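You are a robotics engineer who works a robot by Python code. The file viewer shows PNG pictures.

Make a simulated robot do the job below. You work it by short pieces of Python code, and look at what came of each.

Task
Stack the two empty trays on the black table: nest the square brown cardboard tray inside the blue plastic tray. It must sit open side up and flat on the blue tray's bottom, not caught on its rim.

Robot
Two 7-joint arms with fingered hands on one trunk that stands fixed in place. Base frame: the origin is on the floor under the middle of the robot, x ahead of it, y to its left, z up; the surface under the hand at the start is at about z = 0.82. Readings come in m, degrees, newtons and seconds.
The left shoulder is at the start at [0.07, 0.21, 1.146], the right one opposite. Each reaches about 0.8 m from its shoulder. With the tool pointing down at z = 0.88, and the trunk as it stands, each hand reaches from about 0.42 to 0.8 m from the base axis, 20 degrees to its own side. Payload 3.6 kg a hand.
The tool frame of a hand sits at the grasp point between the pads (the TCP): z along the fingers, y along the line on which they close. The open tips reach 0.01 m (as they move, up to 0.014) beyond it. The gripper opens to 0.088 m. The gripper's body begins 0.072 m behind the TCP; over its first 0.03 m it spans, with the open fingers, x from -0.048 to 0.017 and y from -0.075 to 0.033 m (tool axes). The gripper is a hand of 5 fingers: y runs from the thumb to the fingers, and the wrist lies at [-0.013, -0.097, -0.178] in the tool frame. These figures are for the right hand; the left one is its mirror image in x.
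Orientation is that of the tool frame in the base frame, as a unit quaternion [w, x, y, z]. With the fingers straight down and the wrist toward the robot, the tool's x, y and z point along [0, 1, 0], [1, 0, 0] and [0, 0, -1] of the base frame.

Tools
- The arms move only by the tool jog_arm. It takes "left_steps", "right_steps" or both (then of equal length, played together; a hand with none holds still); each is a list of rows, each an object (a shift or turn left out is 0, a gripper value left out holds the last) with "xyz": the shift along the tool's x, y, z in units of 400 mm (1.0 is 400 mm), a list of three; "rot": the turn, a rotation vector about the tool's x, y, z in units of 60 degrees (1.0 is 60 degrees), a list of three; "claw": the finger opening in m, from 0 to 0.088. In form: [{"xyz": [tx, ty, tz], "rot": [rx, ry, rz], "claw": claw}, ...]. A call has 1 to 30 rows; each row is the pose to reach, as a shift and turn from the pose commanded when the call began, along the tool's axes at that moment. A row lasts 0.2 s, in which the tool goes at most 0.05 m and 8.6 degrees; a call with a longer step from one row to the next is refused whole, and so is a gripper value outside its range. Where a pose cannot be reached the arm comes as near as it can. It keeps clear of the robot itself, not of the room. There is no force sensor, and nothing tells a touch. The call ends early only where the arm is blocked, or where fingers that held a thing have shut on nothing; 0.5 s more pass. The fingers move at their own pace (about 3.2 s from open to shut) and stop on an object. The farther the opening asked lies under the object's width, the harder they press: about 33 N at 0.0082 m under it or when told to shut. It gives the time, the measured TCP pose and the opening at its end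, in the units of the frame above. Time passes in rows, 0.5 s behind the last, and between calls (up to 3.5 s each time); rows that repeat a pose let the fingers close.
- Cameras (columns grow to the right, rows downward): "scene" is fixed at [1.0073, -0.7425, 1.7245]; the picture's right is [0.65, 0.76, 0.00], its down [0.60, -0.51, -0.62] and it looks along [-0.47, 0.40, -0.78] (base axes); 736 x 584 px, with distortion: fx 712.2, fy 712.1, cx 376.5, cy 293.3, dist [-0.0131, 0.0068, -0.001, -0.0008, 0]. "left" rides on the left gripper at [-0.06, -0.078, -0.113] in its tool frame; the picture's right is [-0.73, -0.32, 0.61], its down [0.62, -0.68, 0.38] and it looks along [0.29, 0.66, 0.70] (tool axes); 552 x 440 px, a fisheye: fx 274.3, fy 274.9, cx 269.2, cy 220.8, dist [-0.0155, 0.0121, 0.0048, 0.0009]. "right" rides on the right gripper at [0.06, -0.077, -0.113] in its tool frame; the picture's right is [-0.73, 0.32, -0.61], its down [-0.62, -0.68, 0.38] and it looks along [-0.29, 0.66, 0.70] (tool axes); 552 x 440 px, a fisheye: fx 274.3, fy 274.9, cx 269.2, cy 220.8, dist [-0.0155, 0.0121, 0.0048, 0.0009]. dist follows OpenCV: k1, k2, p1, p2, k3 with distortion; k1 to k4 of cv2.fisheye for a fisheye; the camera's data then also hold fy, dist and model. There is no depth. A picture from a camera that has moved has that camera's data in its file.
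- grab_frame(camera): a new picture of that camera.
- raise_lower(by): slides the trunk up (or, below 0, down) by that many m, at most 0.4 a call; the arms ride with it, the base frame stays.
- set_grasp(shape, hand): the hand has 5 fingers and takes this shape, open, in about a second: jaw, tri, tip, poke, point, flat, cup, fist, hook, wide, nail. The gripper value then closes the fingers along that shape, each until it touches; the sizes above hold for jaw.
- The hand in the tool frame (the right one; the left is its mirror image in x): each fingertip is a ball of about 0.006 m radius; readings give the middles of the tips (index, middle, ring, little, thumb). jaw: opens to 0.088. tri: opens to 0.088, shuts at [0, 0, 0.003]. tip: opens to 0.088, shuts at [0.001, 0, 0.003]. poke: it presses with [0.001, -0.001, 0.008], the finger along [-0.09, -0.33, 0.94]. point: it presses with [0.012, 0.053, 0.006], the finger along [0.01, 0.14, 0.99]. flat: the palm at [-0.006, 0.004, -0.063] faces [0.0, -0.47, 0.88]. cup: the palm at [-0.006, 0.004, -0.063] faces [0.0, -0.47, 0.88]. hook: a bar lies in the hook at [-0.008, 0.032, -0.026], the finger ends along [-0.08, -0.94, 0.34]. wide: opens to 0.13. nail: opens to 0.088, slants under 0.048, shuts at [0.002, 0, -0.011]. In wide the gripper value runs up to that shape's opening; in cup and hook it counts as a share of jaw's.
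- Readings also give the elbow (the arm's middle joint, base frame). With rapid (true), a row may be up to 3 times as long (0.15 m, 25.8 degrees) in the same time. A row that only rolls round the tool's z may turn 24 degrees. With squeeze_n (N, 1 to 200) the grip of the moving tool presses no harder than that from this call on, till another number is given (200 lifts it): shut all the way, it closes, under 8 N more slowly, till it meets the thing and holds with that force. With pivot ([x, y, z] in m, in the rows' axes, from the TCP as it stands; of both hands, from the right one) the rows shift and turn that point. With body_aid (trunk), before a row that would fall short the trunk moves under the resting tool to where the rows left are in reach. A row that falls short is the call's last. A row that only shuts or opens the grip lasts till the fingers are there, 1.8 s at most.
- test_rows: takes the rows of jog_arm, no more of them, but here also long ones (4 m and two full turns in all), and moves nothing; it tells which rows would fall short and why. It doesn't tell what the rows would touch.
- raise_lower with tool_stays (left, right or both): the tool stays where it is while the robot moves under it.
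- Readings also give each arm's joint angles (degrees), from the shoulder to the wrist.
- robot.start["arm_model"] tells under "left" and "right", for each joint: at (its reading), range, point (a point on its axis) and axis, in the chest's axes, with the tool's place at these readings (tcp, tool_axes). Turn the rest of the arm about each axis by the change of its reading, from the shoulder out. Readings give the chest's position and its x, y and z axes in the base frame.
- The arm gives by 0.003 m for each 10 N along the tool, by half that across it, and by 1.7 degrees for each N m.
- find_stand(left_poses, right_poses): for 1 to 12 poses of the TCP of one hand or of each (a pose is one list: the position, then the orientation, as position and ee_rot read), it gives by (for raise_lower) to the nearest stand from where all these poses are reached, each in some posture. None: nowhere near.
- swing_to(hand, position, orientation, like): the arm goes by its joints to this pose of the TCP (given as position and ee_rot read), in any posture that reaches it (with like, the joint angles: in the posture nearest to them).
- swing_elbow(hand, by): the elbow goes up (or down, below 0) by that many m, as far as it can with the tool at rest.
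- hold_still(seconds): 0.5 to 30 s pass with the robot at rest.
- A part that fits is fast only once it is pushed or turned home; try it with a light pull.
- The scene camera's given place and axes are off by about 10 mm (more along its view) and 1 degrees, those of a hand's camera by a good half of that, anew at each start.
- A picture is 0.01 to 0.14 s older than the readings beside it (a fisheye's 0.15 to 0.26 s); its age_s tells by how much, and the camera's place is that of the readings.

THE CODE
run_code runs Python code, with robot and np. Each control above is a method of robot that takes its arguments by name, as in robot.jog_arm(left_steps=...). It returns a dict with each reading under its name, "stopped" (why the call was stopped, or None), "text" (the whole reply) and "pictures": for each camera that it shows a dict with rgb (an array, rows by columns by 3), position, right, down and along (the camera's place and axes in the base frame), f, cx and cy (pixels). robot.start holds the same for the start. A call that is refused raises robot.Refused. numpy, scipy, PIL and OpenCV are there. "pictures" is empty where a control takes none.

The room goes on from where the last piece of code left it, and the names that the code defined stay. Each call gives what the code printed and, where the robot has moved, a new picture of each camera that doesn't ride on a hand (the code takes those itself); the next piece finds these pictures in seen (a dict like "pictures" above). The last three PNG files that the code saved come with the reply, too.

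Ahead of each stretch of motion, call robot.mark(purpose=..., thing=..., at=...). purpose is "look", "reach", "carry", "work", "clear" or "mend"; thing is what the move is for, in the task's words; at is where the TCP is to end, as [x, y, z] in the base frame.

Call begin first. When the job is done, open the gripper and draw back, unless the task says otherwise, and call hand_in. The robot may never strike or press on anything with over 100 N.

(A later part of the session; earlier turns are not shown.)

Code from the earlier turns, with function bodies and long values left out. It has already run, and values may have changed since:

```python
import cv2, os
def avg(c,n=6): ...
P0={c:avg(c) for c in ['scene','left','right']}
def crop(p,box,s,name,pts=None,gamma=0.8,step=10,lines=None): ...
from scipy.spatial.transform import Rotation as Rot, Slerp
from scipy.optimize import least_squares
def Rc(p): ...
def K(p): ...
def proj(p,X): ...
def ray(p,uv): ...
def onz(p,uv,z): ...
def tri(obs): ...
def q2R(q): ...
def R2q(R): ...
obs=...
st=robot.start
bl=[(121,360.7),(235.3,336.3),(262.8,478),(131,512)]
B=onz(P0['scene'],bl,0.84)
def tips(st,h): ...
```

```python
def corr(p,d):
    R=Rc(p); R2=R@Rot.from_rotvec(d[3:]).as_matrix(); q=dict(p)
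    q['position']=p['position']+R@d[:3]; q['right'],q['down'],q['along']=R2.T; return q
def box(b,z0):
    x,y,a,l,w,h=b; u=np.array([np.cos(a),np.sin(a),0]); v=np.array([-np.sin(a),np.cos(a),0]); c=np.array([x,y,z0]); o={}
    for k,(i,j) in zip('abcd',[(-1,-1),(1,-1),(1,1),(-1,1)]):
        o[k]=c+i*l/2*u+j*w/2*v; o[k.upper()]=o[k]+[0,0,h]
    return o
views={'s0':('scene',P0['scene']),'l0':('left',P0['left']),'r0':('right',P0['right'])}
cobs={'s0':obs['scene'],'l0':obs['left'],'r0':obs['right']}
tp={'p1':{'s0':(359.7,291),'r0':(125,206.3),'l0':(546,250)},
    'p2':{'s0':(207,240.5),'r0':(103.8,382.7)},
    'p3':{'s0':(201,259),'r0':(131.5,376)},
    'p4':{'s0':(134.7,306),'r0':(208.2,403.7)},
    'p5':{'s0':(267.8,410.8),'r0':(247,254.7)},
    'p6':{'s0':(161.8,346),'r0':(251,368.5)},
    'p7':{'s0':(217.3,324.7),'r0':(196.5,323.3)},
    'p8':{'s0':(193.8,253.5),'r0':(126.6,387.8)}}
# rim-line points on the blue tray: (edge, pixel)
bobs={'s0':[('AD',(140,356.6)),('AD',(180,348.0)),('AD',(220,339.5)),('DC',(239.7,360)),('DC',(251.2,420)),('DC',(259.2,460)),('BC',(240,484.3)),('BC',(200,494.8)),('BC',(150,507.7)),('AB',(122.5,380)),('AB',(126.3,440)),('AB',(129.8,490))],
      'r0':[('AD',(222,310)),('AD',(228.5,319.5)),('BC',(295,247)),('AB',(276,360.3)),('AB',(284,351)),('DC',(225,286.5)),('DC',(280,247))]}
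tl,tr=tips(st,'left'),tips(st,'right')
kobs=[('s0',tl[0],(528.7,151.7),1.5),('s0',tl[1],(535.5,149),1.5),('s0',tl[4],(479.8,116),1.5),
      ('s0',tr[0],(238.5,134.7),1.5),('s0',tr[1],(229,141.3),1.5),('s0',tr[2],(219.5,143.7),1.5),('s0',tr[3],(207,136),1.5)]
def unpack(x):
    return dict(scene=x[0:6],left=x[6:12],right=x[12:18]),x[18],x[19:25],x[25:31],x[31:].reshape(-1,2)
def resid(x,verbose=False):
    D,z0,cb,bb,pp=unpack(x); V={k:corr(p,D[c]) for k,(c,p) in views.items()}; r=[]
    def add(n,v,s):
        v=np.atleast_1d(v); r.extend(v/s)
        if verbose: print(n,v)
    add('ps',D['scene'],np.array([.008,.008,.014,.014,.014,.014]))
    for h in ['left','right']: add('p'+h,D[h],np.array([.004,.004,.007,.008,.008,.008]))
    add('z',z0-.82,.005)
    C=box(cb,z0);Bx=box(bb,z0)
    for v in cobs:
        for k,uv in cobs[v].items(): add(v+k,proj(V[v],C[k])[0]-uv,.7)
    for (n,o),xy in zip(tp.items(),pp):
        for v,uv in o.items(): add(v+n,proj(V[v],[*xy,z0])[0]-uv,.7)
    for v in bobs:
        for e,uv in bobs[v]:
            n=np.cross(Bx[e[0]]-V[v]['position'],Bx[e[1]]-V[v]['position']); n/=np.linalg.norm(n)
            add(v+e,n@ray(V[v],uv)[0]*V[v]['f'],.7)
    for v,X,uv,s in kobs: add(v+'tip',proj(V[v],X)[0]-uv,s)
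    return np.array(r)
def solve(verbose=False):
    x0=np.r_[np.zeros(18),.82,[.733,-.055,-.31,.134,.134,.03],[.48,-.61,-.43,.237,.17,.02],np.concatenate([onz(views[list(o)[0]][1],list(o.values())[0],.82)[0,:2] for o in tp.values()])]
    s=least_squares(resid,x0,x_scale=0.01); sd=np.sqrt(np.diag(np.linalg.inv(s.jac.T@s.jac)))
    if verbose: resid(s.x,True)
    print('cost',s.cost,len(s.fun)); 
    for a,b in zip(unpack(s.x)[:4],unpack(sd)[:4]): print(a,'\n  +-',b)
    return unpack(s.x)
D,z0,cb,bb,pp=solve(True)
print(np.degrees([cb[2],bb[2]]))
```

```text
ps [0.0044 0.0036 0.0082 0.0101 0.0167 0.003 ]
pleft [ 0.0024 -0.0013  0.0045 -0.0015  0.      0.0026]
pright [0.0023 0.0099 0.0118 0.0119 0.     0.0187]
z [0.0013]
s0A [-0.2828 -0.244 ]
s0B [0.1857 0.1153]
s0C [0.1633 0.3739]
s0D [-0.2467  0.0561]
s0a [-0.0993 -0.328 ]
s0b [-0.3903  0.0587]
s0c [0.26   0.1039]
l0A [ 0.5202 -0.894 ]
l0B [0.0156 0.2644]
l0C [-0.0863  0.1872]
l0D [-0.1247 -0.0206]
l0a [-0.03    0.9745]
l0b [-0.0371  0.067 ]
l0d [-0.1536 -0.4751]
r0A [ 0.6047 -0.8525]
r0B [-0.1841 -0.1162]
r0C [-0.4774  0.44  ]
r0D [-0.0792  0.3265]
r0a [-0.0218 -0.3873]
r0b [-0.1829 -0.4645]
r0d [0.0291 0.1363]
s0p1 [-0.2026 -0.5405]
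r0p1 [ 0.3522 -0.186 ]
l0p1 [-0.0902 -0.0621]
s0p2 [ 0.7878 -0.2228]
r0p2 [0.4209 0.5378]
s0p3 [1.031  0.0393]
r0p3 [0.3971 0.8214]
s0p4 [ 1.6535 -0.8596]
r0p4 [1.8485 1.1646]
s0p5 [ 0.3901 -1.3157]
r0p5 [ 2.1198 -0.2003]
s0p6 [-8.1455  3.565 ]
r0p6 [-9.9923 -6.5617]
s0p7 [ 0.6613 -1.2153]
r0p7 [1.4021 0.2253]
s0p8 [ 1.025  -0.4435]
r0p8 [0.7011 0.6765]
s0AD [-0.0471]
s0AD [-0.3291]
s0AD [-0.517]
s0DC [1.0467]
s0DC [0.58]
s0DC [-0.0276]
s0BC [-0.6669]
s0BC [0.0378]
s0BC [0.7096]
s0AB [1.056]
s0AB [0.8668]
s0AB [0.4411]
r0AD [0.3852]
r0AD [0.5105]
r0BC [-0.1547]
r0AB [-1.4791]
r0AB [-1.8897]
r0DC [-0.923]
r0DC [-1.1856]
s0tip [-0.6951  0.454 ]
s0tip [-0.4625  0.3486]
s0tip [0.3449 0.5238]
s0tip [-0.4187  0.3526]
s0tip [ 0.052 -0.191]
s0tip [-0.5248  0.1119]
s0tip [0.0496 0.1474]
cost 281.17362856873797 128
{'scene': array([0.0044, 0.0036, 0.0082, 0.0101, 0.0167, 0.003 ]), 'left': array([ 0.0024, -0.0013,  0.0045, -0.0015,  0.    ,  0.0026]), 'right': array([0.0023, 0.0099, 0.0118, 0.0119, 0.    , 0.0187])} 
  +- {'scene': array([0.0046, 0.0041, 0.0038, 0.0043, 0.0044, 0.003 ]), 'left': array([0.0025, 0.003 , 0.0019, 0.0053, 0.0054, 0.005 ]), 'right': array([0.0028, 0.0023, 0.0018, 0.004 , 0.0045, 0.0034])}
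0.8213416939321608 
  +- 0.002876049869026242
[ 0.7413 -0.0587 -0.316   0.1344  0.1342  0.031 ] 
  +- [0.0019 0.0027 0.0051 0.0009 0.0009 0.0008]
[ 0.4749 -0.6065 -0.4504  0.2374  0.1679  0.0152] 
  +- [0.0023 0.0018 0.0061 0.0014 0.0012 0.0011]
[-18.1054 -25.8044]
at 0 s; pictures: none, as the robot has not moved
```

```python
tp.pop('p6')
D,z0,cb,bb,pp=solve(False)
print(np.degrees([cb[2],bb[2]]))
def Rdown(yaw,pitch=0):
    R0=np.array([[0,1,0],[1,0,0],[0,0,-1.]]).T
    return Rot.from_euler('z',yaw).as_matrix()@R0@Rot.from_euler('x',pitch).as_matrix()
def uv_(a): return np.array([np.cos(a),np.sin(a),0]),np.array([-np.sin(a),np.cos(a),0])
u,v=uv_(cb[2]); G=np.array([cb[0],cb[1],z0+.02])-u*(cb[3]/2-.001)+v*.002
u2,v2=uv_(bb[2]); Pl=np.array([bb[0],bb[1],z0+.023])-u2*(cb[3]/2-.001)+v2*.002
print(G,Pl)
poses=[list(G)+R2q(Rdown(cb[2])),list(G+[0,0,.08])+R2q(Rdown(cb[2])),list(Pl)+R2q(Rdown(bb[2])),list(Pl+[0,0,.08])+R2q(Rdown(bb[2]))]
poses=[[float(a) for a in p] for p in poses]
print(robot.find_stand(right_poses=poses)['text'])
def rows(p0,R0,pl):
    out=[]
    for p,R,c in pl:
        d={'xyz':[float(a) for a in R0.T@(np.array(p)-p0)/.4],'rot':[float(a) for a in Rot.from_matrix(R0.T@R).as_rotvec()/np.radians(60)]}
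        if c is not None: d['claw']=float(c)
        out.append(d)
    return out
def bez(P,s):
    P=[np.array(p,float) for p in P]
    while len(P)>1: P=[a*(1-s)+b*s for a,b in zip(P,P[1:])]
    return P[0]
def path(P,Ra,Rb,n,claw=None,ease=0.7):
    ss=np.linspace(0,1,400); X=np.array([bez(P,s) for s in ss]); L=np.r_[0,np.cumsum(np.linalg.norm(np.diff(X,axis=0),axis=1))]
    sl=Slerp([0,1],Rot.from_matrix([Ra,Rb])); out=[]
    for i in range(1,n+1):
        t=i/n; e=min(1,ease*(3*t*t-2*t**3)+(1-ease)*t)
        out.append((bez(P,np.interp(e*L[-1],L,ss)),sl(e).as_matrix(),claw))
    return out
pR=np.array(st['right_position']);RR=q2R(st['right_ee_rot']);pL=np.array(st['left_position']);RL=q2R(st['left_ee_rot'])
pre=G+[0,0,.07]
pr=path([pR,[.55,-.27,1.07],pre+[-.01,-.02,.06],pre],RR,Rdown(cb[2]),20,.045)
pl=path([pL,[.50,.15,1.07],[.42,.30,1.07]],RL,Rdown(np.radians(10)),13); pl+= [pl[-1]]*7
print(robot.test_rows(right_steps=rows(pR,RR,pr),left_steps=rows(pL,RL,pl))['text'])
full=pr[3::4]+[(G,Rdown(cb[2]),None),(pre,Rdown(cb[2]),None),((pre+Pl+[0,0,.07])/2,Rdown(cb[2]),None),(Pl+[0,0,.07],Rdown(bb[2]),None),(Pl,Rdown(bb[2]),None),(Pl+[0,0,.14],Rdown(bb[2]),None)]
fl=pl[3::4]+[pl[-1]]*6
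print(robot.test_rows(right_steps=rows(pR,RR,full),left_steps=rows(pL,RL,fl))['text'])
```

```text
cost 10.013826096623147 124
{'scene': array([0.0078, 0.0037, 0.0074, 0.0098, 0.0129, 0.0036]), 'left': array([ 0.0034,  0.0005,  0.0056, -0.0031,  0.0006,  0.0023]), 'right': array([ 0.0036,  0.003 ,  0.0043, -0.0001,  0.0038,  0.0064])} 
  +- {'scene': array([0.0046, 0.0042, 0.0038, 0.0044, 0.0044, 0.003 ]), 'left': array([0.0025, 0.003 , 0.002 , 0.0054, 0.0054, 0.005 ]), 'right': array([0.0028, 0.0024, 0.0019, 0.0041, 0.0045, 0.0035])}
0.8184535679474139 
  +- 0.0029041166893433376
[ 0.7403 -0.0576 -0.3147  0.1347  0.1343  0.0311] 
  +- [0.0019 0.0027 0.0051 0.0009 0.0009 0.0008]
[ 0.4759 -0.6087 -0.4404  0.2379  0.1684  0.0211] 
  +- [0.0024 0.0018 0.0061 0.0014 0.0012 0.0012]
[-18.0298 -25.2308]
[ 0.6778 -0.0352  0.8385] [ 0.4167 -0.5786  0.8415]
by: -0.2
right hand would fall short: row 14, 15, 16, 17, 18, 19, 20 (row 14: joint 1, 2 at its end (1 is at the shoulder); short by 0.023 m and 1.0 degrees; the last pose is in reach with the trunk moved by -0.1 m; with body_aid the robot looks for a place from which the rows are in reach)
left fingertips at the last pose, as now bent (base frame): [[0.469, 0.305, 1.069], [0.468, 0.319, 1.068], [0.465, 0.332, 1.071], [0.461, 0.345, 1.087], [0.371, 0.292, 1.069]]
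right fingertips at the last pose, as now bent (base frame): [[0.724, -0.045, 0.909], [0.721, -0.058, 0.908], [0.716, -0.072, 0.911], [0.71, -0.083, 0.927], [0.628, -0.019, 0.91]]
right hand would fall short: row 4, 5, 6, 7, 8 (row 4: joint 1, 2 at its end (1 is at the shoulder); short by 0.088 m and 2.0 degrees; another posture of the arm reaches the last pose; with body_aid the robot looks for a place from which the rows are in reach)
left fingertips at the last pose, as now bent (base frame): [[0.469, 0.305, 1.069], [0.468, 0.319, 1.068], [0.465, 0.332, 1.071], [0.461, 0.345, 1.087], [0.371, 0.292, 1.069]]
right fingertips at the last pose, as now bent (base frame): [[0.462, -0.594, 0.981], [0.457, -0.607, 0.98], [0.451, -0.62, 0.983], [0.443, -0.631, 0.999], [0.37, -0.557, 0.982]]
at 0 s; pictures: scene
```

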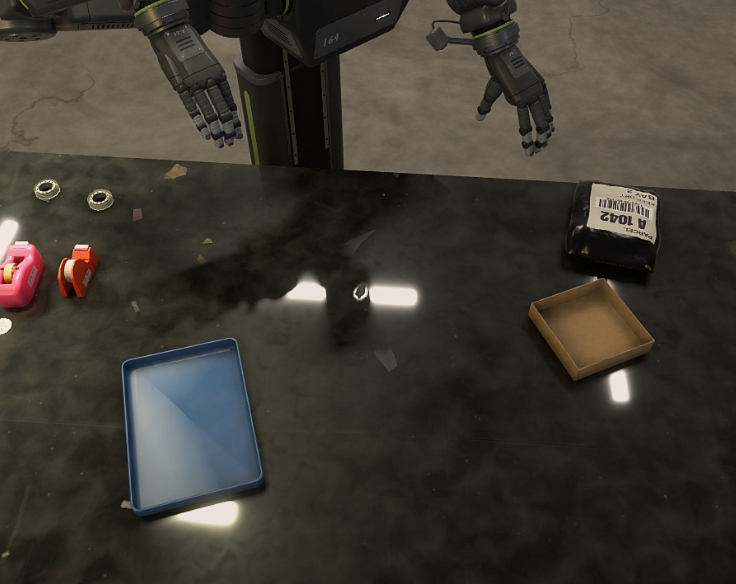

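```python
AM=st['arm_model']
def fk(h,q,chest=np.array([0.0022,-0.0018,1.1462]),allp=False):
    m=AM[h]; R=np.eye(3); t=np.zeros(3); pts=[];axs=[]
    for i in range(7):
        a=np.array(m['axis'][i]);a=a/np.linalg.norm(a);p=np.array(m['point'][i])
        pts.append(R@p+t+chest);axs.append(R@a)
        Ri=cv2.Rodrigues(a*np.radians(q[i]-m['at'][i]))[0]
        t=t+R@(p-Ri@p); R=R@Ri
    P=R@np.array(m['tcp'])+t+chest; RT=R@np.array(m['tool_axes']).T
    return (P,RT,np.array(pts),np.array(axs)) if allp else (P,RT)
print(fk('right',st['right_joint angles'],allp=True))
def ik(h,p,R,q0,dz=0,w=1e-5):
    lo,hi=np.array(AM[h]['range']).T; ch=np.array([0.0022,-0.0018,1.1462+dz]); q0=np.clip(q0,lo+.01,hi-.01)
    def f(q):
        P,RT=fk(h,q,ch); return np.r_[P-p,.2*Rot.from_matrix(RT@R.T).as_rotvec(),w*(q-q0)]
    def J(q):
        P,RT,pts,ax=fk(h,q,ch,True); return np.vstack([np.cross(ax,P-pts).T*np.pi/180,.2*ax.T*np.pi/180,w*np.eye(7)])
    s=least_squares(f,q0,J,bounds=(lo,hi),max_nfev=80,gtol=1e-12); return s.x,np.linalg.norm(s.fun[:6]),fk(h,s.x,ch,True)[2][3]
rng=np.random.default_rng(0); lo,hi=np.array(AM['right']['range']).T
def survey(p,R,dz=0,n=25):
    S=[ik('right',p,R,rng.uniform(lo,hi),dz,1e-6) for _ in range(n)]
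    ok=sorted([s for s in S if s[1]<.001],key=lambda s:s[2][2])
    print(' n ok',len(ok),'best',min(s[1] for s in S))
    for s in ok[::max(1,len(ok)//4)]: print('   ',s[0].round(),s[2].round(3))
for dz in [0,-.1,-.2]:
    print('dz',dz,'G'); survey(G,Rdown(cb[2]),dz)
    print('dz',dz,'P'); survey(Pl,Rdown(bb[2]),dz)
Sc=corr(P0['scene'],D['scene'])
print('edge',onz(Sc,[(0,151),(150,158.5),(252,164),(430,175),(735,191)],z0))
```

```text
(array([ 0.3019, -0.3956,  1.1453]), array([[-0.0002,  1.    ,  0.0018],
       [ 1.    ,  0.0002, -0.0037],
       [-0.0037,  0.0018, -1.    ]]), array([[ 0.0702, -0.1424,  1.1467],
       [ 0.0702, -0.2103,  1.1468],
       [ 0.0306, -0.2931,  1.154 ],
       [-0.0407, -0.4947,  1.1892],
       [ 0.0412, -0.4839,  1.2415],
       [ 0.2046, -0.4076,  1.323 ],
       [ 0.2378, -0.4078,  1.2791]]), array([[ 0.    , -1.    ,  0.0016],
       [-0.1772, -0.0015, -0.9842],
       [-0.43  , -0.8994,  0.0788],
       [-0.5393,  0.3259,  0.7765],
       [ 0.8258,  0.3852,  0.4119],
       [ 0.3105, -0.9202,  0.2382],
       [ 0.6032, -0.0028, -0.7976]]))
dz 0 G
 n ok 10 best 5.528133048655866e-08
    [ 50. -13. -19.  53. -18. -75.  42.] [ 0.315 -0.131  0.977]
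    [ 52.  -9. -28.  53. -10. -77.  47.] [ 0.322 -0.148  0.981]
    [  71.    5.  -80.   53. -145.   71. -108.] [ 0.363 -0.209  1.052]
    [  90.    1. -122.   53. -111.   55.  -94.] [ 0.377 -0.193  1.131]
    [  97.   -5. -142.   53.  -92.   45.  -91.] [ 0.375 -0.165  1.161]
dz 0 P
 n ok 20 best 4.700890754706322e-08
    [ 82.   6. 106.  97. 139.  73.  89.] [ 0.368 -0.27   1.096]
    [ 92.  10. 115.  97. -48. -65. -99.] [ 0.369 -0.287  1.143]
    [112.  23. 132.  97. 121.  45.  63.] [ 0.332 -0.349  1.233]
    [-35. 125. -29.  97. -29.  -9. 172.] [ 0.185 -0.471  1.265]
dz -0.1 G
 n ok 10 best 7.804102078098763e-08
    [ 80.   8. -77.  60.  41. -81.  70.] [ 0.375 -0.223  1.   ]
    [ 80.   8. -77.  60.  41. -81.  70.] [ 0.375 -0.223  1.   ]
    [ 80.   8. -77.  60.  41. -81.  70.] [ 0.375 -0.223  1.   ]
    [  99.    6. -115.   60. -107.   64.  -99.] [ 0.376 -0.214  1.085]
    [ 110.   -2. -140.   60.   96.  -50.   83.] [ 0.365 -0.178  1.13 ]
dz -0.1 P
 n ok 20 best 4.113105235184499e-08
    [ -11.   59.   37.  102. -129.   81. -165.] [ 0.065 -0.482  0.901]
    [  60.  103.  -72.  102. -106.   46. -146.] [ 0.038 -0.515  1.076]
    [   4.  118.  -38.  102.  -93.   22. -138.] [ 0.084 -0.489  1.177]
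    [ -20.  136.  -39.  102. -127.   -3.  -86.] [ 0.161 -0.436  1.235]
dz -0.2 G
 n ok 8 best 6.672657792930011e-08
    [  98.    8.  -91.   58. -118.   81. -110.] [ 0.375 -0.223  0.99 ]
    [ 98.   8. -91.  58.  62. -81.  70.] [ 0.375 -0.223  0.99 ]
    [ 98.   8. -91.  58.  62. -81.  70.] [ 0.375 -0.223  0.99 ]
    [ 105.    7. -104.   58. -106.   75. -107.] [ 0.37  -0.219  1.018]
dz -0.2 P
 n ok 19 best 3.341271323090379e-08
    [-32.  77.  56. 100.  68. -81.  22.] [ 0.059 -0.515  0.899]
    [ 120.  101. -102.  100. -107.   75. -156.] [ 0.048 -0.517  0.927]
    [  46.  107.  -45.  100.  -94.   57. -152.] [ 0.034 -0.509  1.011]
    [  35.  111.  -39.  100.  -90.   51. -152.] [ 0.035 -0.503  1.036]
    [170.  34. 138. 100.   2.  15. 148.] [ 0.133 -0.398  1.183]
edge [[-0.27   -0.5746  0.8185]
 [-0.0636 -0.3662  0.8185]
 [ 0.0756 -0.2273  0.8185]
 [ 0.3171  0.0085  0.8185]
 [ 0.7156  0.4093  0.8185]]
at 0 s; pictures: none, as the robot has not moved
```

```python
Rr=corr(P0['right'],D['right'])
for a,b in zip([(592,184),(657,194),(654,243),(588,225)],[(48,15.5),(90,26),(75,46),(28.5,36.5)]):
    pass
sc=[(592,184),(657,194),(654,243),(588,225)]; rr=[(28.5,36.5),(48,15.5),(90,26),(75,46)]
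for a,b in zip(sc,rr): print('label',*tri([(Sc,a),(Rr,b)]))
pre=G+[0,0,.085]
q0=np.array(st['right_joint angles'])
for seed in [[80,5,-80,55,40,-72,70],[90,5,-100,55,55,-65,80],[100,2,-120,55,70,-58,86]]:
    q,e,el=ik('right',pre,Rdown(cb[2]),np.array(seed,float)); print('pre',q.round(),e,el)
    for s in np.linspace(0,1,9):
        P,RT,pts,ax=fk('right',q0+(q-q0)*s,allp=True); print('    ',P,RT[:,2],pts[3])
    for nm,p,R in [('G',G,Rdown(cb[2])),('mid',np.array([.6,-.3,.92]),Rdown(-.38)),('up',Pl+[0,0,.06],Rdown(bb[2])),('P',Pl,Rdown(bb[2]))]:
        q,e,el=ik('right',p,R,q); print('  ',nm,q.round(),round(e,4),el)
pl=path([pL,[.51,.10,1.07],[.46,.25,1.06]],RL,RL,10)
print(robot.test_rows(left_steps=rows(pL,RL,pl))['text'])
```

```text
label [0.5531 0.177  0.8612] [0.0008, 0.0008]
label [0.6446 0.2407 0.8601] [0.0021, 0.0021]
label [0.71   0.1406 0.8595] [0.0007, 0.0007]
label [0.6168 0.0804 0.8674] [0.0023, 0.0023]
pre [ 80.   8. -80.  59.  42. -79.  71.] 4.3234365118640794e-07 [ 0.3741 -0.2235  1.0974]
     [ 0.3019 -0.3956  1.1453] [ 0.0018 -0.0037 -1.    ] [-0.0407 -0.4947  1.1892]
     [ 0.372  -0.398   1.1381] [ 0.018   0.1011 -0.9947] [ 0.0293 -0.5145  1.1749]
     [ 0.4436 -0.3853  1.1184] [ 0.0056  0.1831 -0.9831] [ 0.1017 -0.5166  1.16  ]
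     [ 0.5117 -0.356   1.0883] [-0.0241  0.2331 -0.9722] [ 0.1724 -0.501   1.1453]
     [ 0.5715 -0.3107  1.0514] [-0.0588  0.247  -0.9672] [ 0.2373 -0.4688  1.1315]
     [ 0.619  -0.2522  1.0119] [-0.0859  0.2246 -0.9707] [ 0.2926 -0.4219  1.1193]
     [ 0.6524 -0.1845  0.9745] [-0.0928  0.1696 -0.9811] [ 0.3353 -0.363   1.1093]
     [ 0.6717 -0.1112  0.9436] [-0.0674  0.0903 -0.9936] [ 0.3629 -0.2955  1.1019]
     [ 0.6778 -0.0352  0.9235] [-0. -0. -1.] [ 0.3741 -0.2235  1.0974]
   G [ 73.   5. -83.  53.  38. -70.  74.] 0.0 [ 0.3654 -0.2098  1.0583]
   mid [ 75.  55. -78.  96.  48. -74.  67.] 0.0 [ 0.2658 -0.4439  1.1002]
   up [ 72. 101. -87. 100.  69. -42.  37.] 0.0 [ 0.0434 -0.5171  1.1576]
   P [ 68.  97. -94.  97.  62. -33.  45.] 0.0 [ 0.0626 -0.5184  1.1482]
pre [  90.    8. -100.   59.   59.  -71.   78.] 2.8323118929886456e-07 [ 0.3781 -0.2233  1.1426]
     [ 0.3019 -0.3956  1.1453] [ 0.0018 -0.0037 -1.    ] [-0.0407 -0.4947  1.1892]
     [ 0.3714 -0.3899  1.1318] [-0.0018  0.1551 -0.9879] [ 0.0294 -0.5147  1.1729]
     [ 0.4414 -0.3685  1.1066] [-0.0398  0.2697 -0.9621] [ 0.1024 -0.5166  1.1592]
     [ 0.5065 -0.3311  1.0725] [-0.0931  0.3319 -0.9387] [ 0.1738 -0.5005  1.1487]
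     [ 0.5619 -0.2806  1.0332] [-0.1433  0.3414 -0.9289] [ 0.2395 -0.4678  1.1418]
     [ 0.6053 -0.2219  0.9935] [-0.1737  0.3024 -0.9372] [ 0.2954 -0.4205  1.1384]
     [ 0.6375 -0.1601  0.9584] [-0.1686  0.2227 -0.9602] [ 0.3386 -0.3616  1.1379]
     [ 0.6608 -0.0981  0.9334] [-0.1139  0.1152 -0.9868] [ 0.3666 -0.2945  1.1396]
     [ 0.6778 -0.0352  0.9235] [-0. -0. -1.] [ 0.3781 -0.2233  1.1426]
   G [  82.    5. -104.   53.   54.  -63.   81.] 0.0 [ 0.3743 -0.2074  1.0967]
   mid [  93.   54. -103.   96.   55.  -66.   75.] 0.0 [ 0.2716 -0.4436  1.1514]
   up [  91.  101. -103.  100.   67.  -46.   35.] 0.0 [ 0.0391 -0.5168  1.14  ]
   P [  87.   97. -111.   97.   61.  -35.   42.] 0.0 [ 0.0577 -0.5181  1.1376]
pre [  99.    4. -119.   59.   75.  -61.   83.] 2.6316916636788836e-07 [ 0.3762 -0.2087  1.1835]
     [ 0.3019 -0.3956  1.1453] [ 0.0018 -0.0037 -1.    ] [-0.0407 -0.4947  1.1892]
     [ 0.3724 -0.3797  1.1261] [-0.0203  0.2055 -0.9785] [ 0.0317 -0.5151  1.1708]
     [ 0.4415 -0.3472  1.0966] [-0.0848  0.3484 -0.9335] [ 0.1073 -0.516   1.1579]
     [ 0.5031 -0.2996  1.059 ] [-0.1624  0.4187 -0.8935] [ 0.181  -0.4979  1.1513]
     [ 0.5529 -0.2429  1.0169] [-0.2276  0.422  -0.8776] [ 0.2477 -0.4622  1.1509]
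     [ 0.591  -0.1848  0.9753] [-0.26    0.3679 -0.8928] [ 0.3033 -0.4118  1.1555]
     [ 0.6213 -0.1314  0.9407] [-0.2422  0.2674 -0.9327] [ 0.3444 -0.35    1.1639]
     [ 0.6493 -0.0834  0.921 ] [-0.1584  0.1363 -0.9779] [ 0.369  -0.281   1.1739]
     [ 0.6778 -0.0352  0.9235] [-0. -0. -1.] [ 0.3762 -0.2087  1.1835]
   G [  90.    1. -123.   53.   70.  -55.   86.] 0.0 [ 0.3775 -0.1924  1.1314]
   mid [ 111.   49. -129.   96.   62.  -55.   82.] 0.0 [ 0.2805 -0.4271  1.2083]
   up [ 109.  102. -117.  100.   65.  -49.   33.] 0.0 [ 0.0359 -0.5155  1.1216]
   P [ 105.   99. -126.   97.   61.  -37.   40.] 0.0 [ 0.0525 -0.5172  1.1248]
every row is in reach
left fingertips at the last pose, as now bent (base frame): [[0.509, 0.246, 1.059], [0.51, 0.26, 1.058], [0.51, 0.274, 1.061], [0.508, 0.287, 1.077], [0.41, 0.251, 1.06]]
at 0 s; pictures: scene
```

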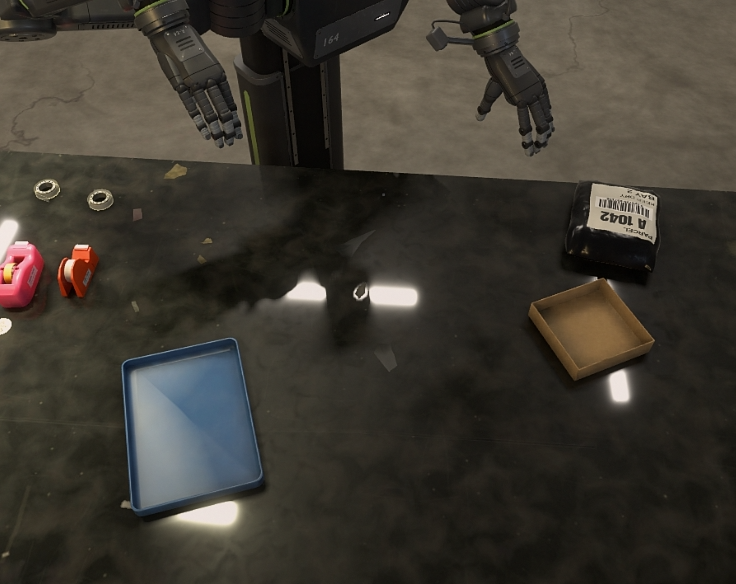

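```python
def show(r):
    print(r['stopped']); 
    for k in ['time','left_position','right_position','right_ee_rot','right_opening','right_fingertips','right_joint angles','right_elbow','chest position']: print(k,r.get(k))
fl_=lambda a:[float(x) for x in a]
robot.mark(purpose='clear',thing='left hand out of the way to the brown cardboard tray',at=[.46,.25,1.06])
r=robot.jog_arm(left_steps=rows(pL,RL,pl)); show(r)
if r['stopped'] is None and r['left_position'][1]>.22:
    robot.mark(purpose='reach',thing='square brown cardboard tray',at=fl_(pre))
    r=robot.swing_to(hand='right',position=fl_(pre),orientation=fl_(R2q(Rdown(cb[2]))),like=[90,8,-100,59,59,-71,78]); show(r)
P1={c:avg(c) for c in ['scene','left','right']}
crop(P1['right'],(0,0,552,440),2,'a.png',step=50,pts=proj(corr(P1['right'],D['right']),list(box(cb,z0).values())))
crop(P1['left'],(0,0,552,440),2,'b.png',step=50,pts=proj(corr(P1['left'],D['left']),list(box(cb,z0).values())))
```

```text
None
time 3.1
left_position [0.4619, 0.2497, 1.0615]
right_position [0.3037, -0.3977, 1.1441]
right_ee_rot [0.0, 0.707, 0.707, -0.001]
right_opening 0.0876
right_fingertips [[0.0056, 0.0487, 0.0026], [-0.009, 0.0499, 0.0039], [-0.0235, 0.0502, 0.0004], [-0.0359, 0.0476, -0.0163], [0.0002, -0.0501, 0.0012]]
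right_joint angles [79.6, 115.8, -42.0, 131.9, 106.4, -80.3, 22.8]
right_elbow [-0.0422, -0.4965, 1.1886]
chest position [0.0014, -0.0002, 1.1464]
None
time 7.0
left_position [0.461, 0.2515, 1.0602]
right_position [0.6781, -0.0342, 0.9237]
right_ee_rot [0.0, 0.81, 0.586, -0.001]
right_opening 0.0877
right_fingertips [[0.0056, 0.0487, 0.0026], [-0.009, 0.0499, 0.0039], [-0.0235, 0.0502, 0.0004], [-0.0359, 0.0476, -0.0163], [0.0002, -0.0501, 0.0012]]
right_joint angles [92.1, 7.9, -103.5, 60.5, 61.2, -69.7, 80.0]
right_elbow [0.3759, -0.2246, 1.1549]
chest position [0.0042, 0.0015, 1.1473]
at 7 s; pictures: scene, a.png, b.png
```

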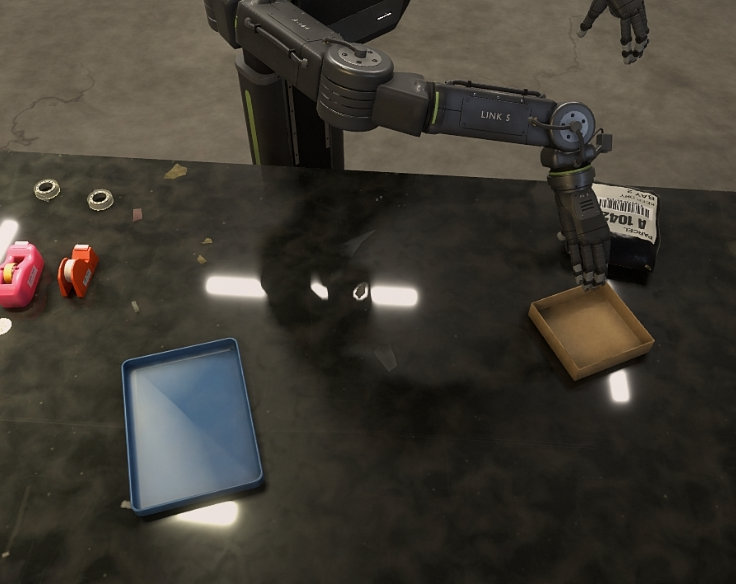

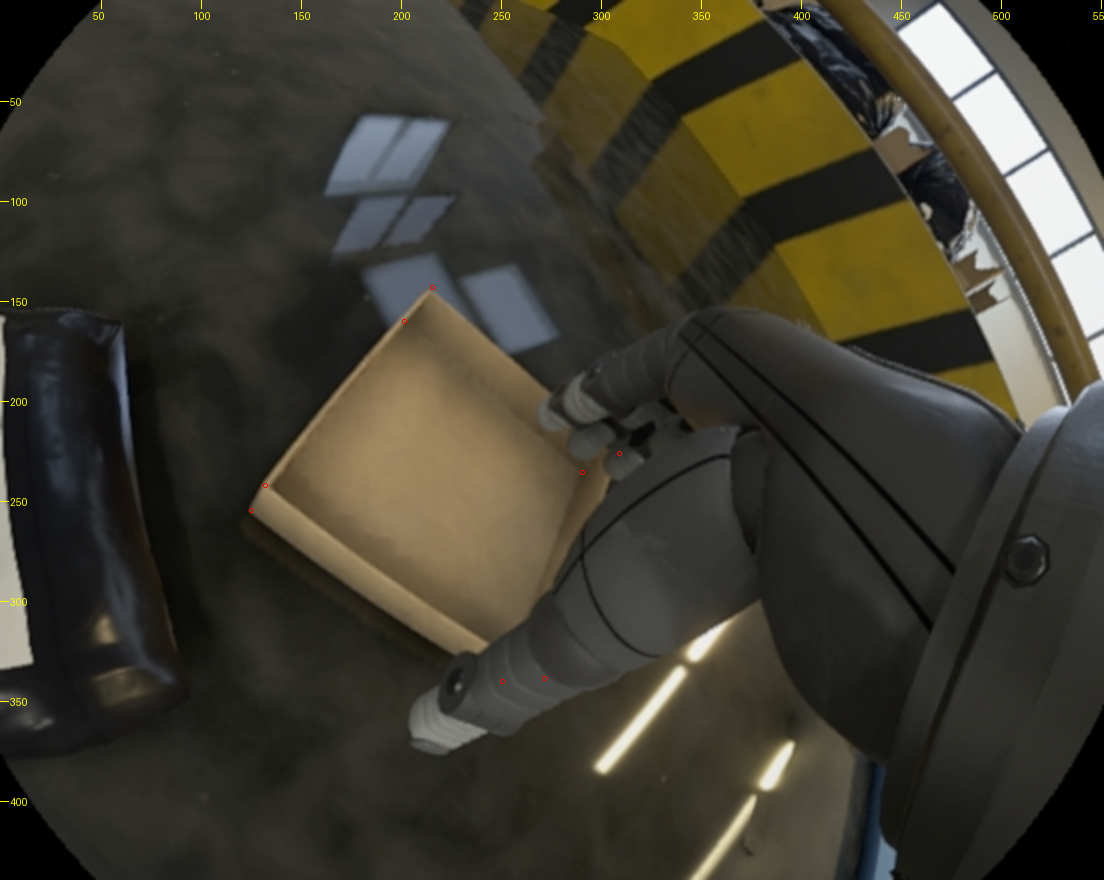

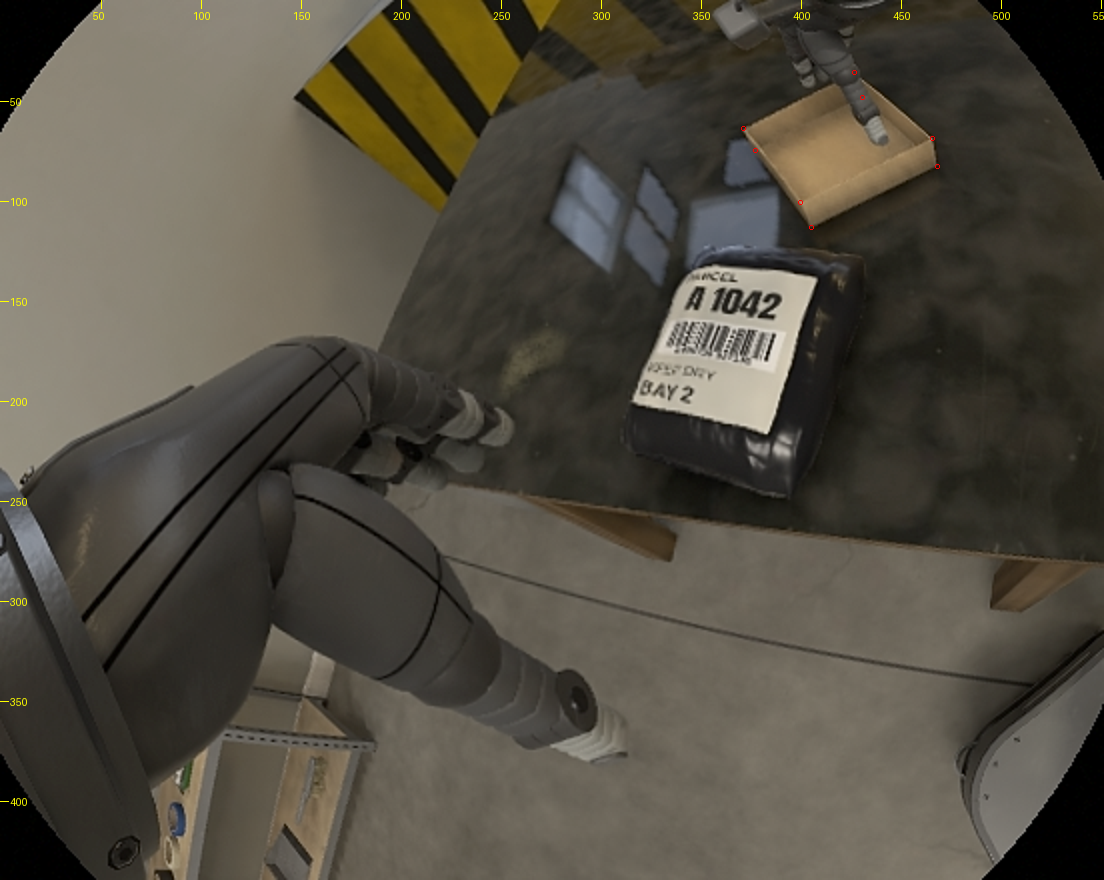

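```python
r1=r
crop(P1['right'],(110,130,260,340),6,'a.png')
crop(P1['left'],(360,20,480,125),9,'b.png')
crop(P1['scene'],(540,220,630,300),10,'c.png',pts=proj(Sc,tips(r1,'right')),gamma=.6)
print(proj(Sc,tips(r1,'right')),proj(corr(P1['left'],D['left']),tips(r1,'right')))
Rg=Rdown(cb[2]);Rp=Rdown(bb[2])
car=path([G,G+[0,0,.12],[.62,-.35,.93],Pl+[.01,.03,.10],Pl+[0,0,.04]],Rg,Rp,26)
print(robot.test_rows(right_steps=rows(pre,Rg,[(G,Rg,None)]+car+[(Pl,Rp,None),(Pl+[0,0,.06],Rp,None),(Pl+[-.03,.05,.18],Rp,None)]))['text'])
```

```text
[[601.4616 280.9165]
 [593.2846 284.9809]
 [585.5543 286.5113]
 [579.9821 280.3222]
 [562.3916 235.8017]] [[403.3489  38.5213]
 [410.6803  35.2607]
 [417.225   29.9376]
 [421.1385  18.9629]
 [438.0422  64.8871]]
every row is in reach
right fingertips at the last pose, as now bent (base frame): [[0.433, -0.545, 1.019], [0.428, -0.558, 1.018], [0.422, -0.571, 1.021], [0.415, -0.582, 1.037], [0.341, -0.507, 1.02]]
at 7 s; pictures: scene, a.png, b.png, c.png
```

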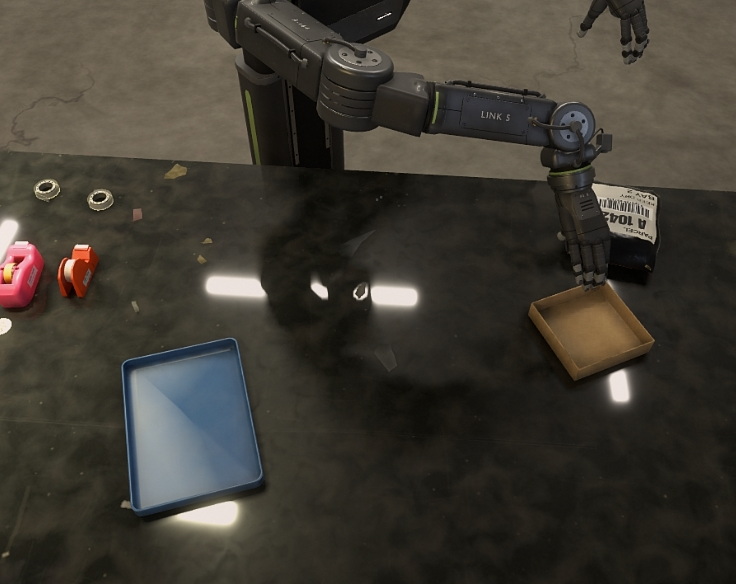

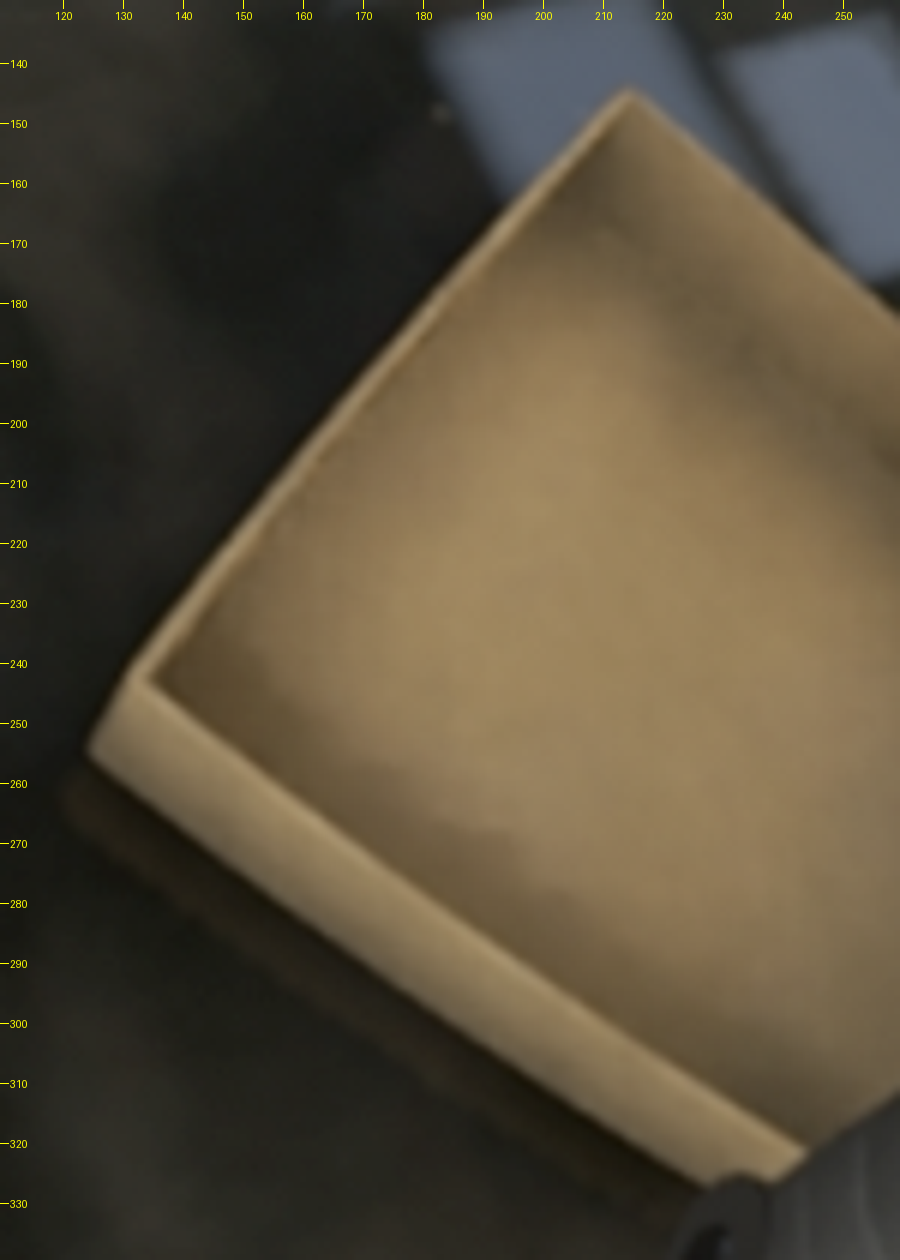

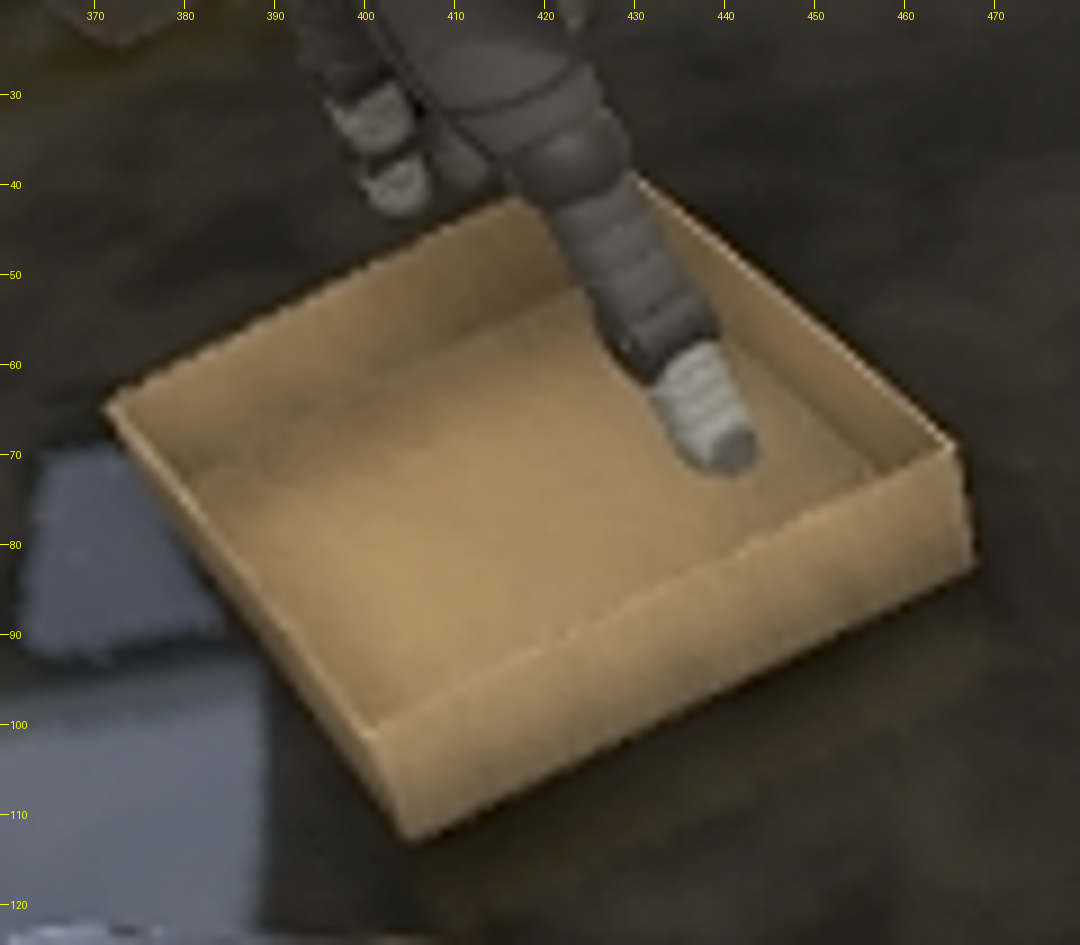

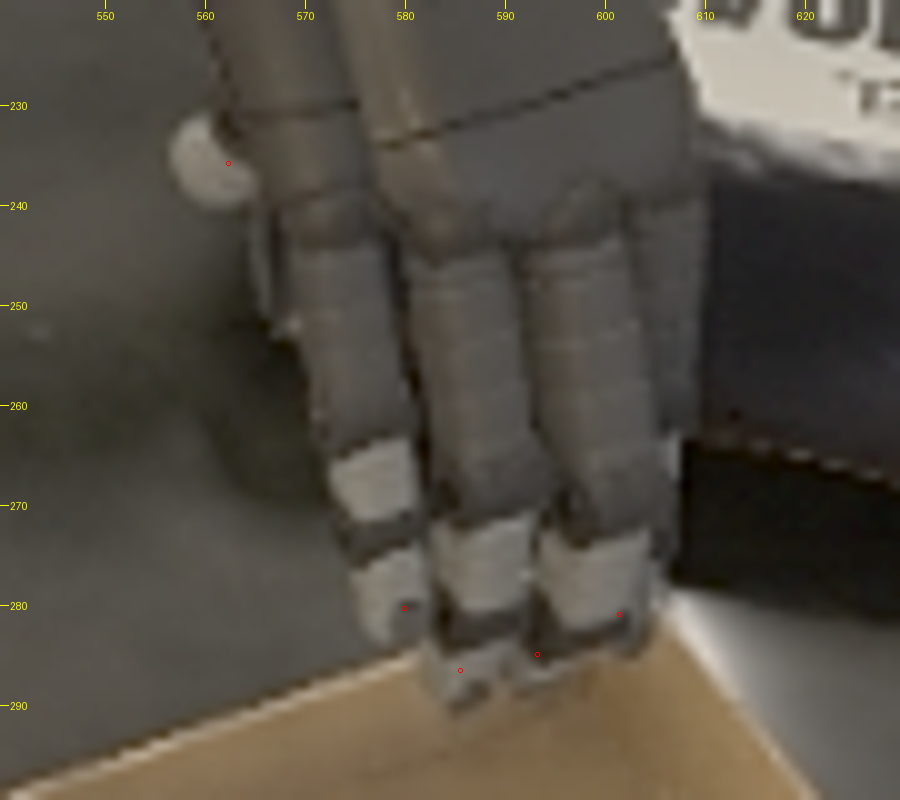

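```python
views['r1']=('right',P1['right']);views['l1']=('left',P1['left'])
cobs['r1']={'C':(214.3,143.3),'D':(130.3,242.7),'d':(123.5,254.7)}
cobs['l1']={'A':(466,69.2),'a':(467.8,82.5),'C':(370.8,64.5),'D':(399.8,101.5),'d':(405,113.5)}
t1=tips(r1,'right')
kobs+=[('l1',t1[0],(403.6,39.8),1.5),('l1',t1[4],(438.8,67.3),1.5),('s0',t1[4],(561,235.5),1.5),('s0',t1[2],(585.5,287.3),1.5),('s0',t1[3],(579,280.5),1.5)]
D,z0,cb,bb,pp=solve(False); print(np.degrees([cb[2],bb[2]]))
def edges(B,cam):
    return [proj(cam,np.linspace(B[e[0]],B[e[1]],20)) for e in ['AB','BC','CD','DA','ab','bc','cd','da','Aa','Bb','Cc','Dd']]
crop(P1['right'],(110,130,320,350),5,'a.png',lines=edges(box(cb,z0),corr(P1['right'],D['right'])))
u,v=uv_(cb[2]); G=np.array([cb[0],cb[1],z0+.019])-u*(cb[3]/2-.0015)+v*.002
print(G)
```

```text
cost 12.293897533510764 150
{'scene': array([0.0087, 0.0036, 0.0054, 0.0094, 0.0124, 0.0026]), 'left': array([ 0.0025, -0.0002,  0.0046, -0.0024,  0.0005,  0.0012]), 'right': array([0.0056, 0.0018, 0.0046, 0.    , 0.003 , 0.005 ])} 
  +- {'scene': array([0.0039, 0.004 , 0.0021, 0.0039, 0.0037, 0.0016]), 'left': array([0.002 , 0.002 , 0.0016, 0.0039, 0.0046, 0.0024]), 'right': array([0.0017, 0.0012, 0.0014, 0.0026, 0.0029, 0.0025])}
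0.8195620363667917 
  +- 0.0012892894850904
[ 0.7413 -0.0577 -0.3127  0.1348  0.1346  0.0308] 
  +- [0.001  0.0011 0.0032 0.0007 0.0006 0.0007]
[ 0.4775 -0.6094 -0.4393  0.2378  0.1685  0.0211] 
  +- [0.0015 0.0013 0.0054 0.0011 0.0009 0.0011]
[-17.9177 -25.1718]
[ 0.6792 -0.0355  0.8386]
at 7 s; pictures: a.png
```

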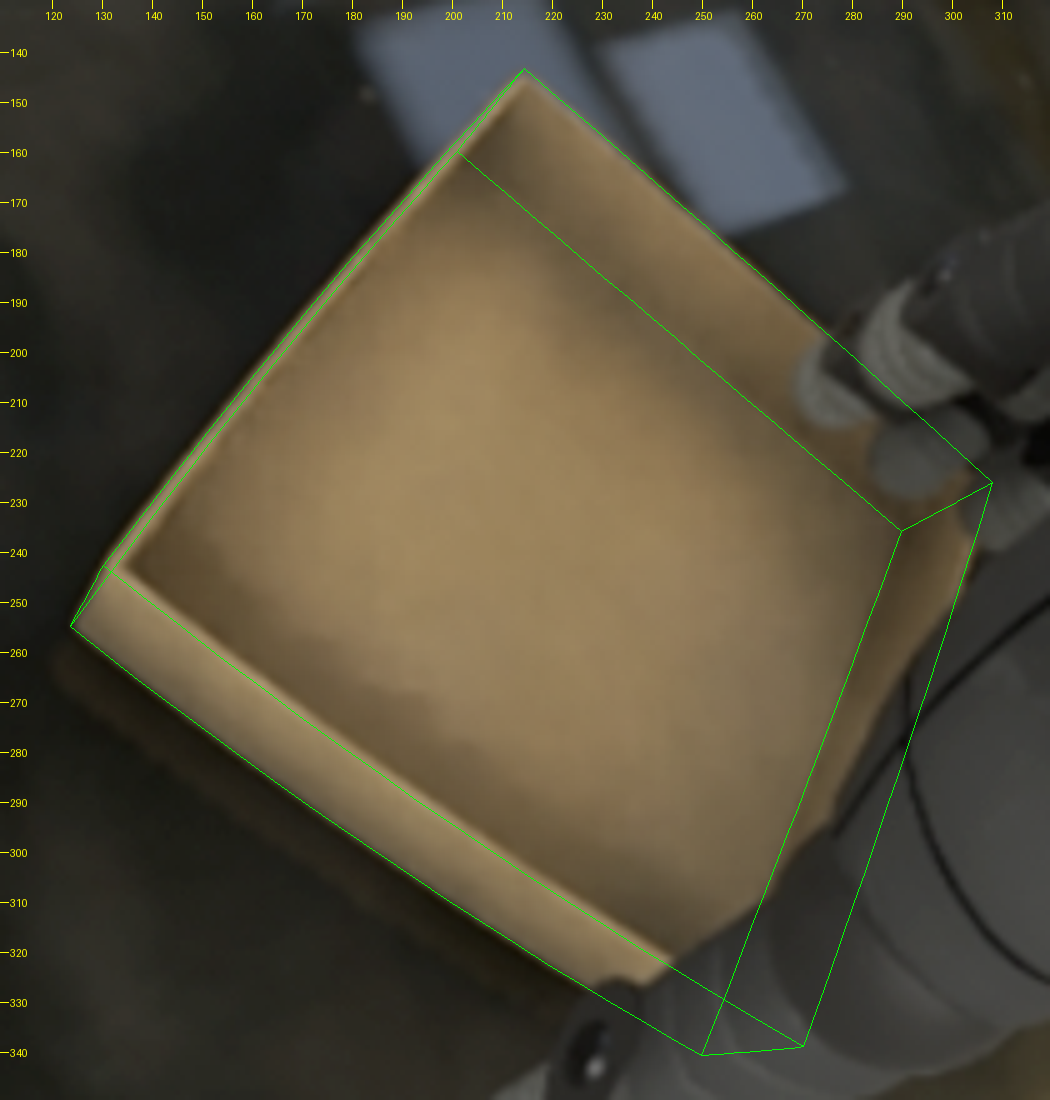

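```python
Rg2=Rdown(cb[2])
dn=path([pre,G+[0,0,.04],G],Rg,Rg2,9,claw=.028)+[(G,Rg2,0.0)]
robot.mark(purpose='reach',thing='square brown cardboard tray',at=fl_(G))
r=robot.jog_arm(right_steps=rows(pre,Rg,dn),squeeze_n=16); show(r); print(r['text'])
r2=r
P2={c:avg(c,3) for c in ['scene','left','right']}
crop(P2['right'],(0,100,400,440),3,'a.png',step=50,lines=edges(box(cb,z0),corr(P2['right'],D['right'])))
crop(P2['left'],(350,10,490,135),7,'b.png',lines=edges(box(cb,z0),corr(P2['left'],D['left'])))
```

```text
None
time 10.9
left_position [0.4611, 0.2516, 1.0602]
right_position [0.6789, -0.0352, 0.8391]
right_ee_rot [0.0, 0.81, 0.586, -0.001]
right_opening 0.0
right_fingertips [[0.0088, 0.0038, 0.0036], [-0.0097, 0.0037, 0.0025], [-0.0225, 0.0019, -0.0003], [-0.0354, 0.0012, -0.0102], [0.0021, -0.0057, 0.0019]]
right_joint angles [82.9, 4.9, -105.1, 53.3, 55.0, -63.0, 81.9]
right_elbow [0.3745, -0.2077, 1.1011]
chest position [0.0042, 0.0016, 1.1473]
time: 10.9
left_position: [0.4611, 0.2516, 1.0602]
left_ee_rot: [0.0, 0.707, 0.708, -0.001]
left_opening: 0.0876
left_shape: jaw
left_fingertips: [[-0.0055, 0.0489, 0.0019], [0.0086, 0.0501, 0.0037], [0.0235, 0.0504, 0.0002], [0.0361, 0.0484, -0.0163], [0.0006, -0.0496, 0.0011]]
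left_joint angles: [135.0, 69.1, -120.5, 129.0, 77.2, -70.5, 61.4]
left_elbow: [0.1736, 0.4881, 1.2315]
right_position: [0.6789, -0.0352, 0.8391]
right_ee_rot: [0.0, 0.81, 0.586, -0.001]
right_opening: 0.0
right_shape: jaw
right_fingertips: [[0.0088, 0.0038, 0.0036], [-0.0097, 0.0037, 0.0025], [-0.0225, 0.0019, -0.0003], [-0.0354, 0.0012, -0.0102], [0.0021, -0.0057, 0.0019]]
right_joint angles: [82.9, 4.9, -105.1, 53.3, 55.0, -63.0, 81.9]
right_elbow: [0.3745, -0.2077, 1.1011]
right joints allow a turn about the tool's z of: [30.0, -80.0]
trunk travel left (down, up): [-0.682, 0.258]
chest position: [0.0042, 0.0016, 1.1473]
chest axes: [[1.0, 0.0, -0.0031], [0.0, 1.0, -0.0012], [0.0031, 0.0012, 1.0]]
at 11 s; pictures: scene, a.png, b.png
```

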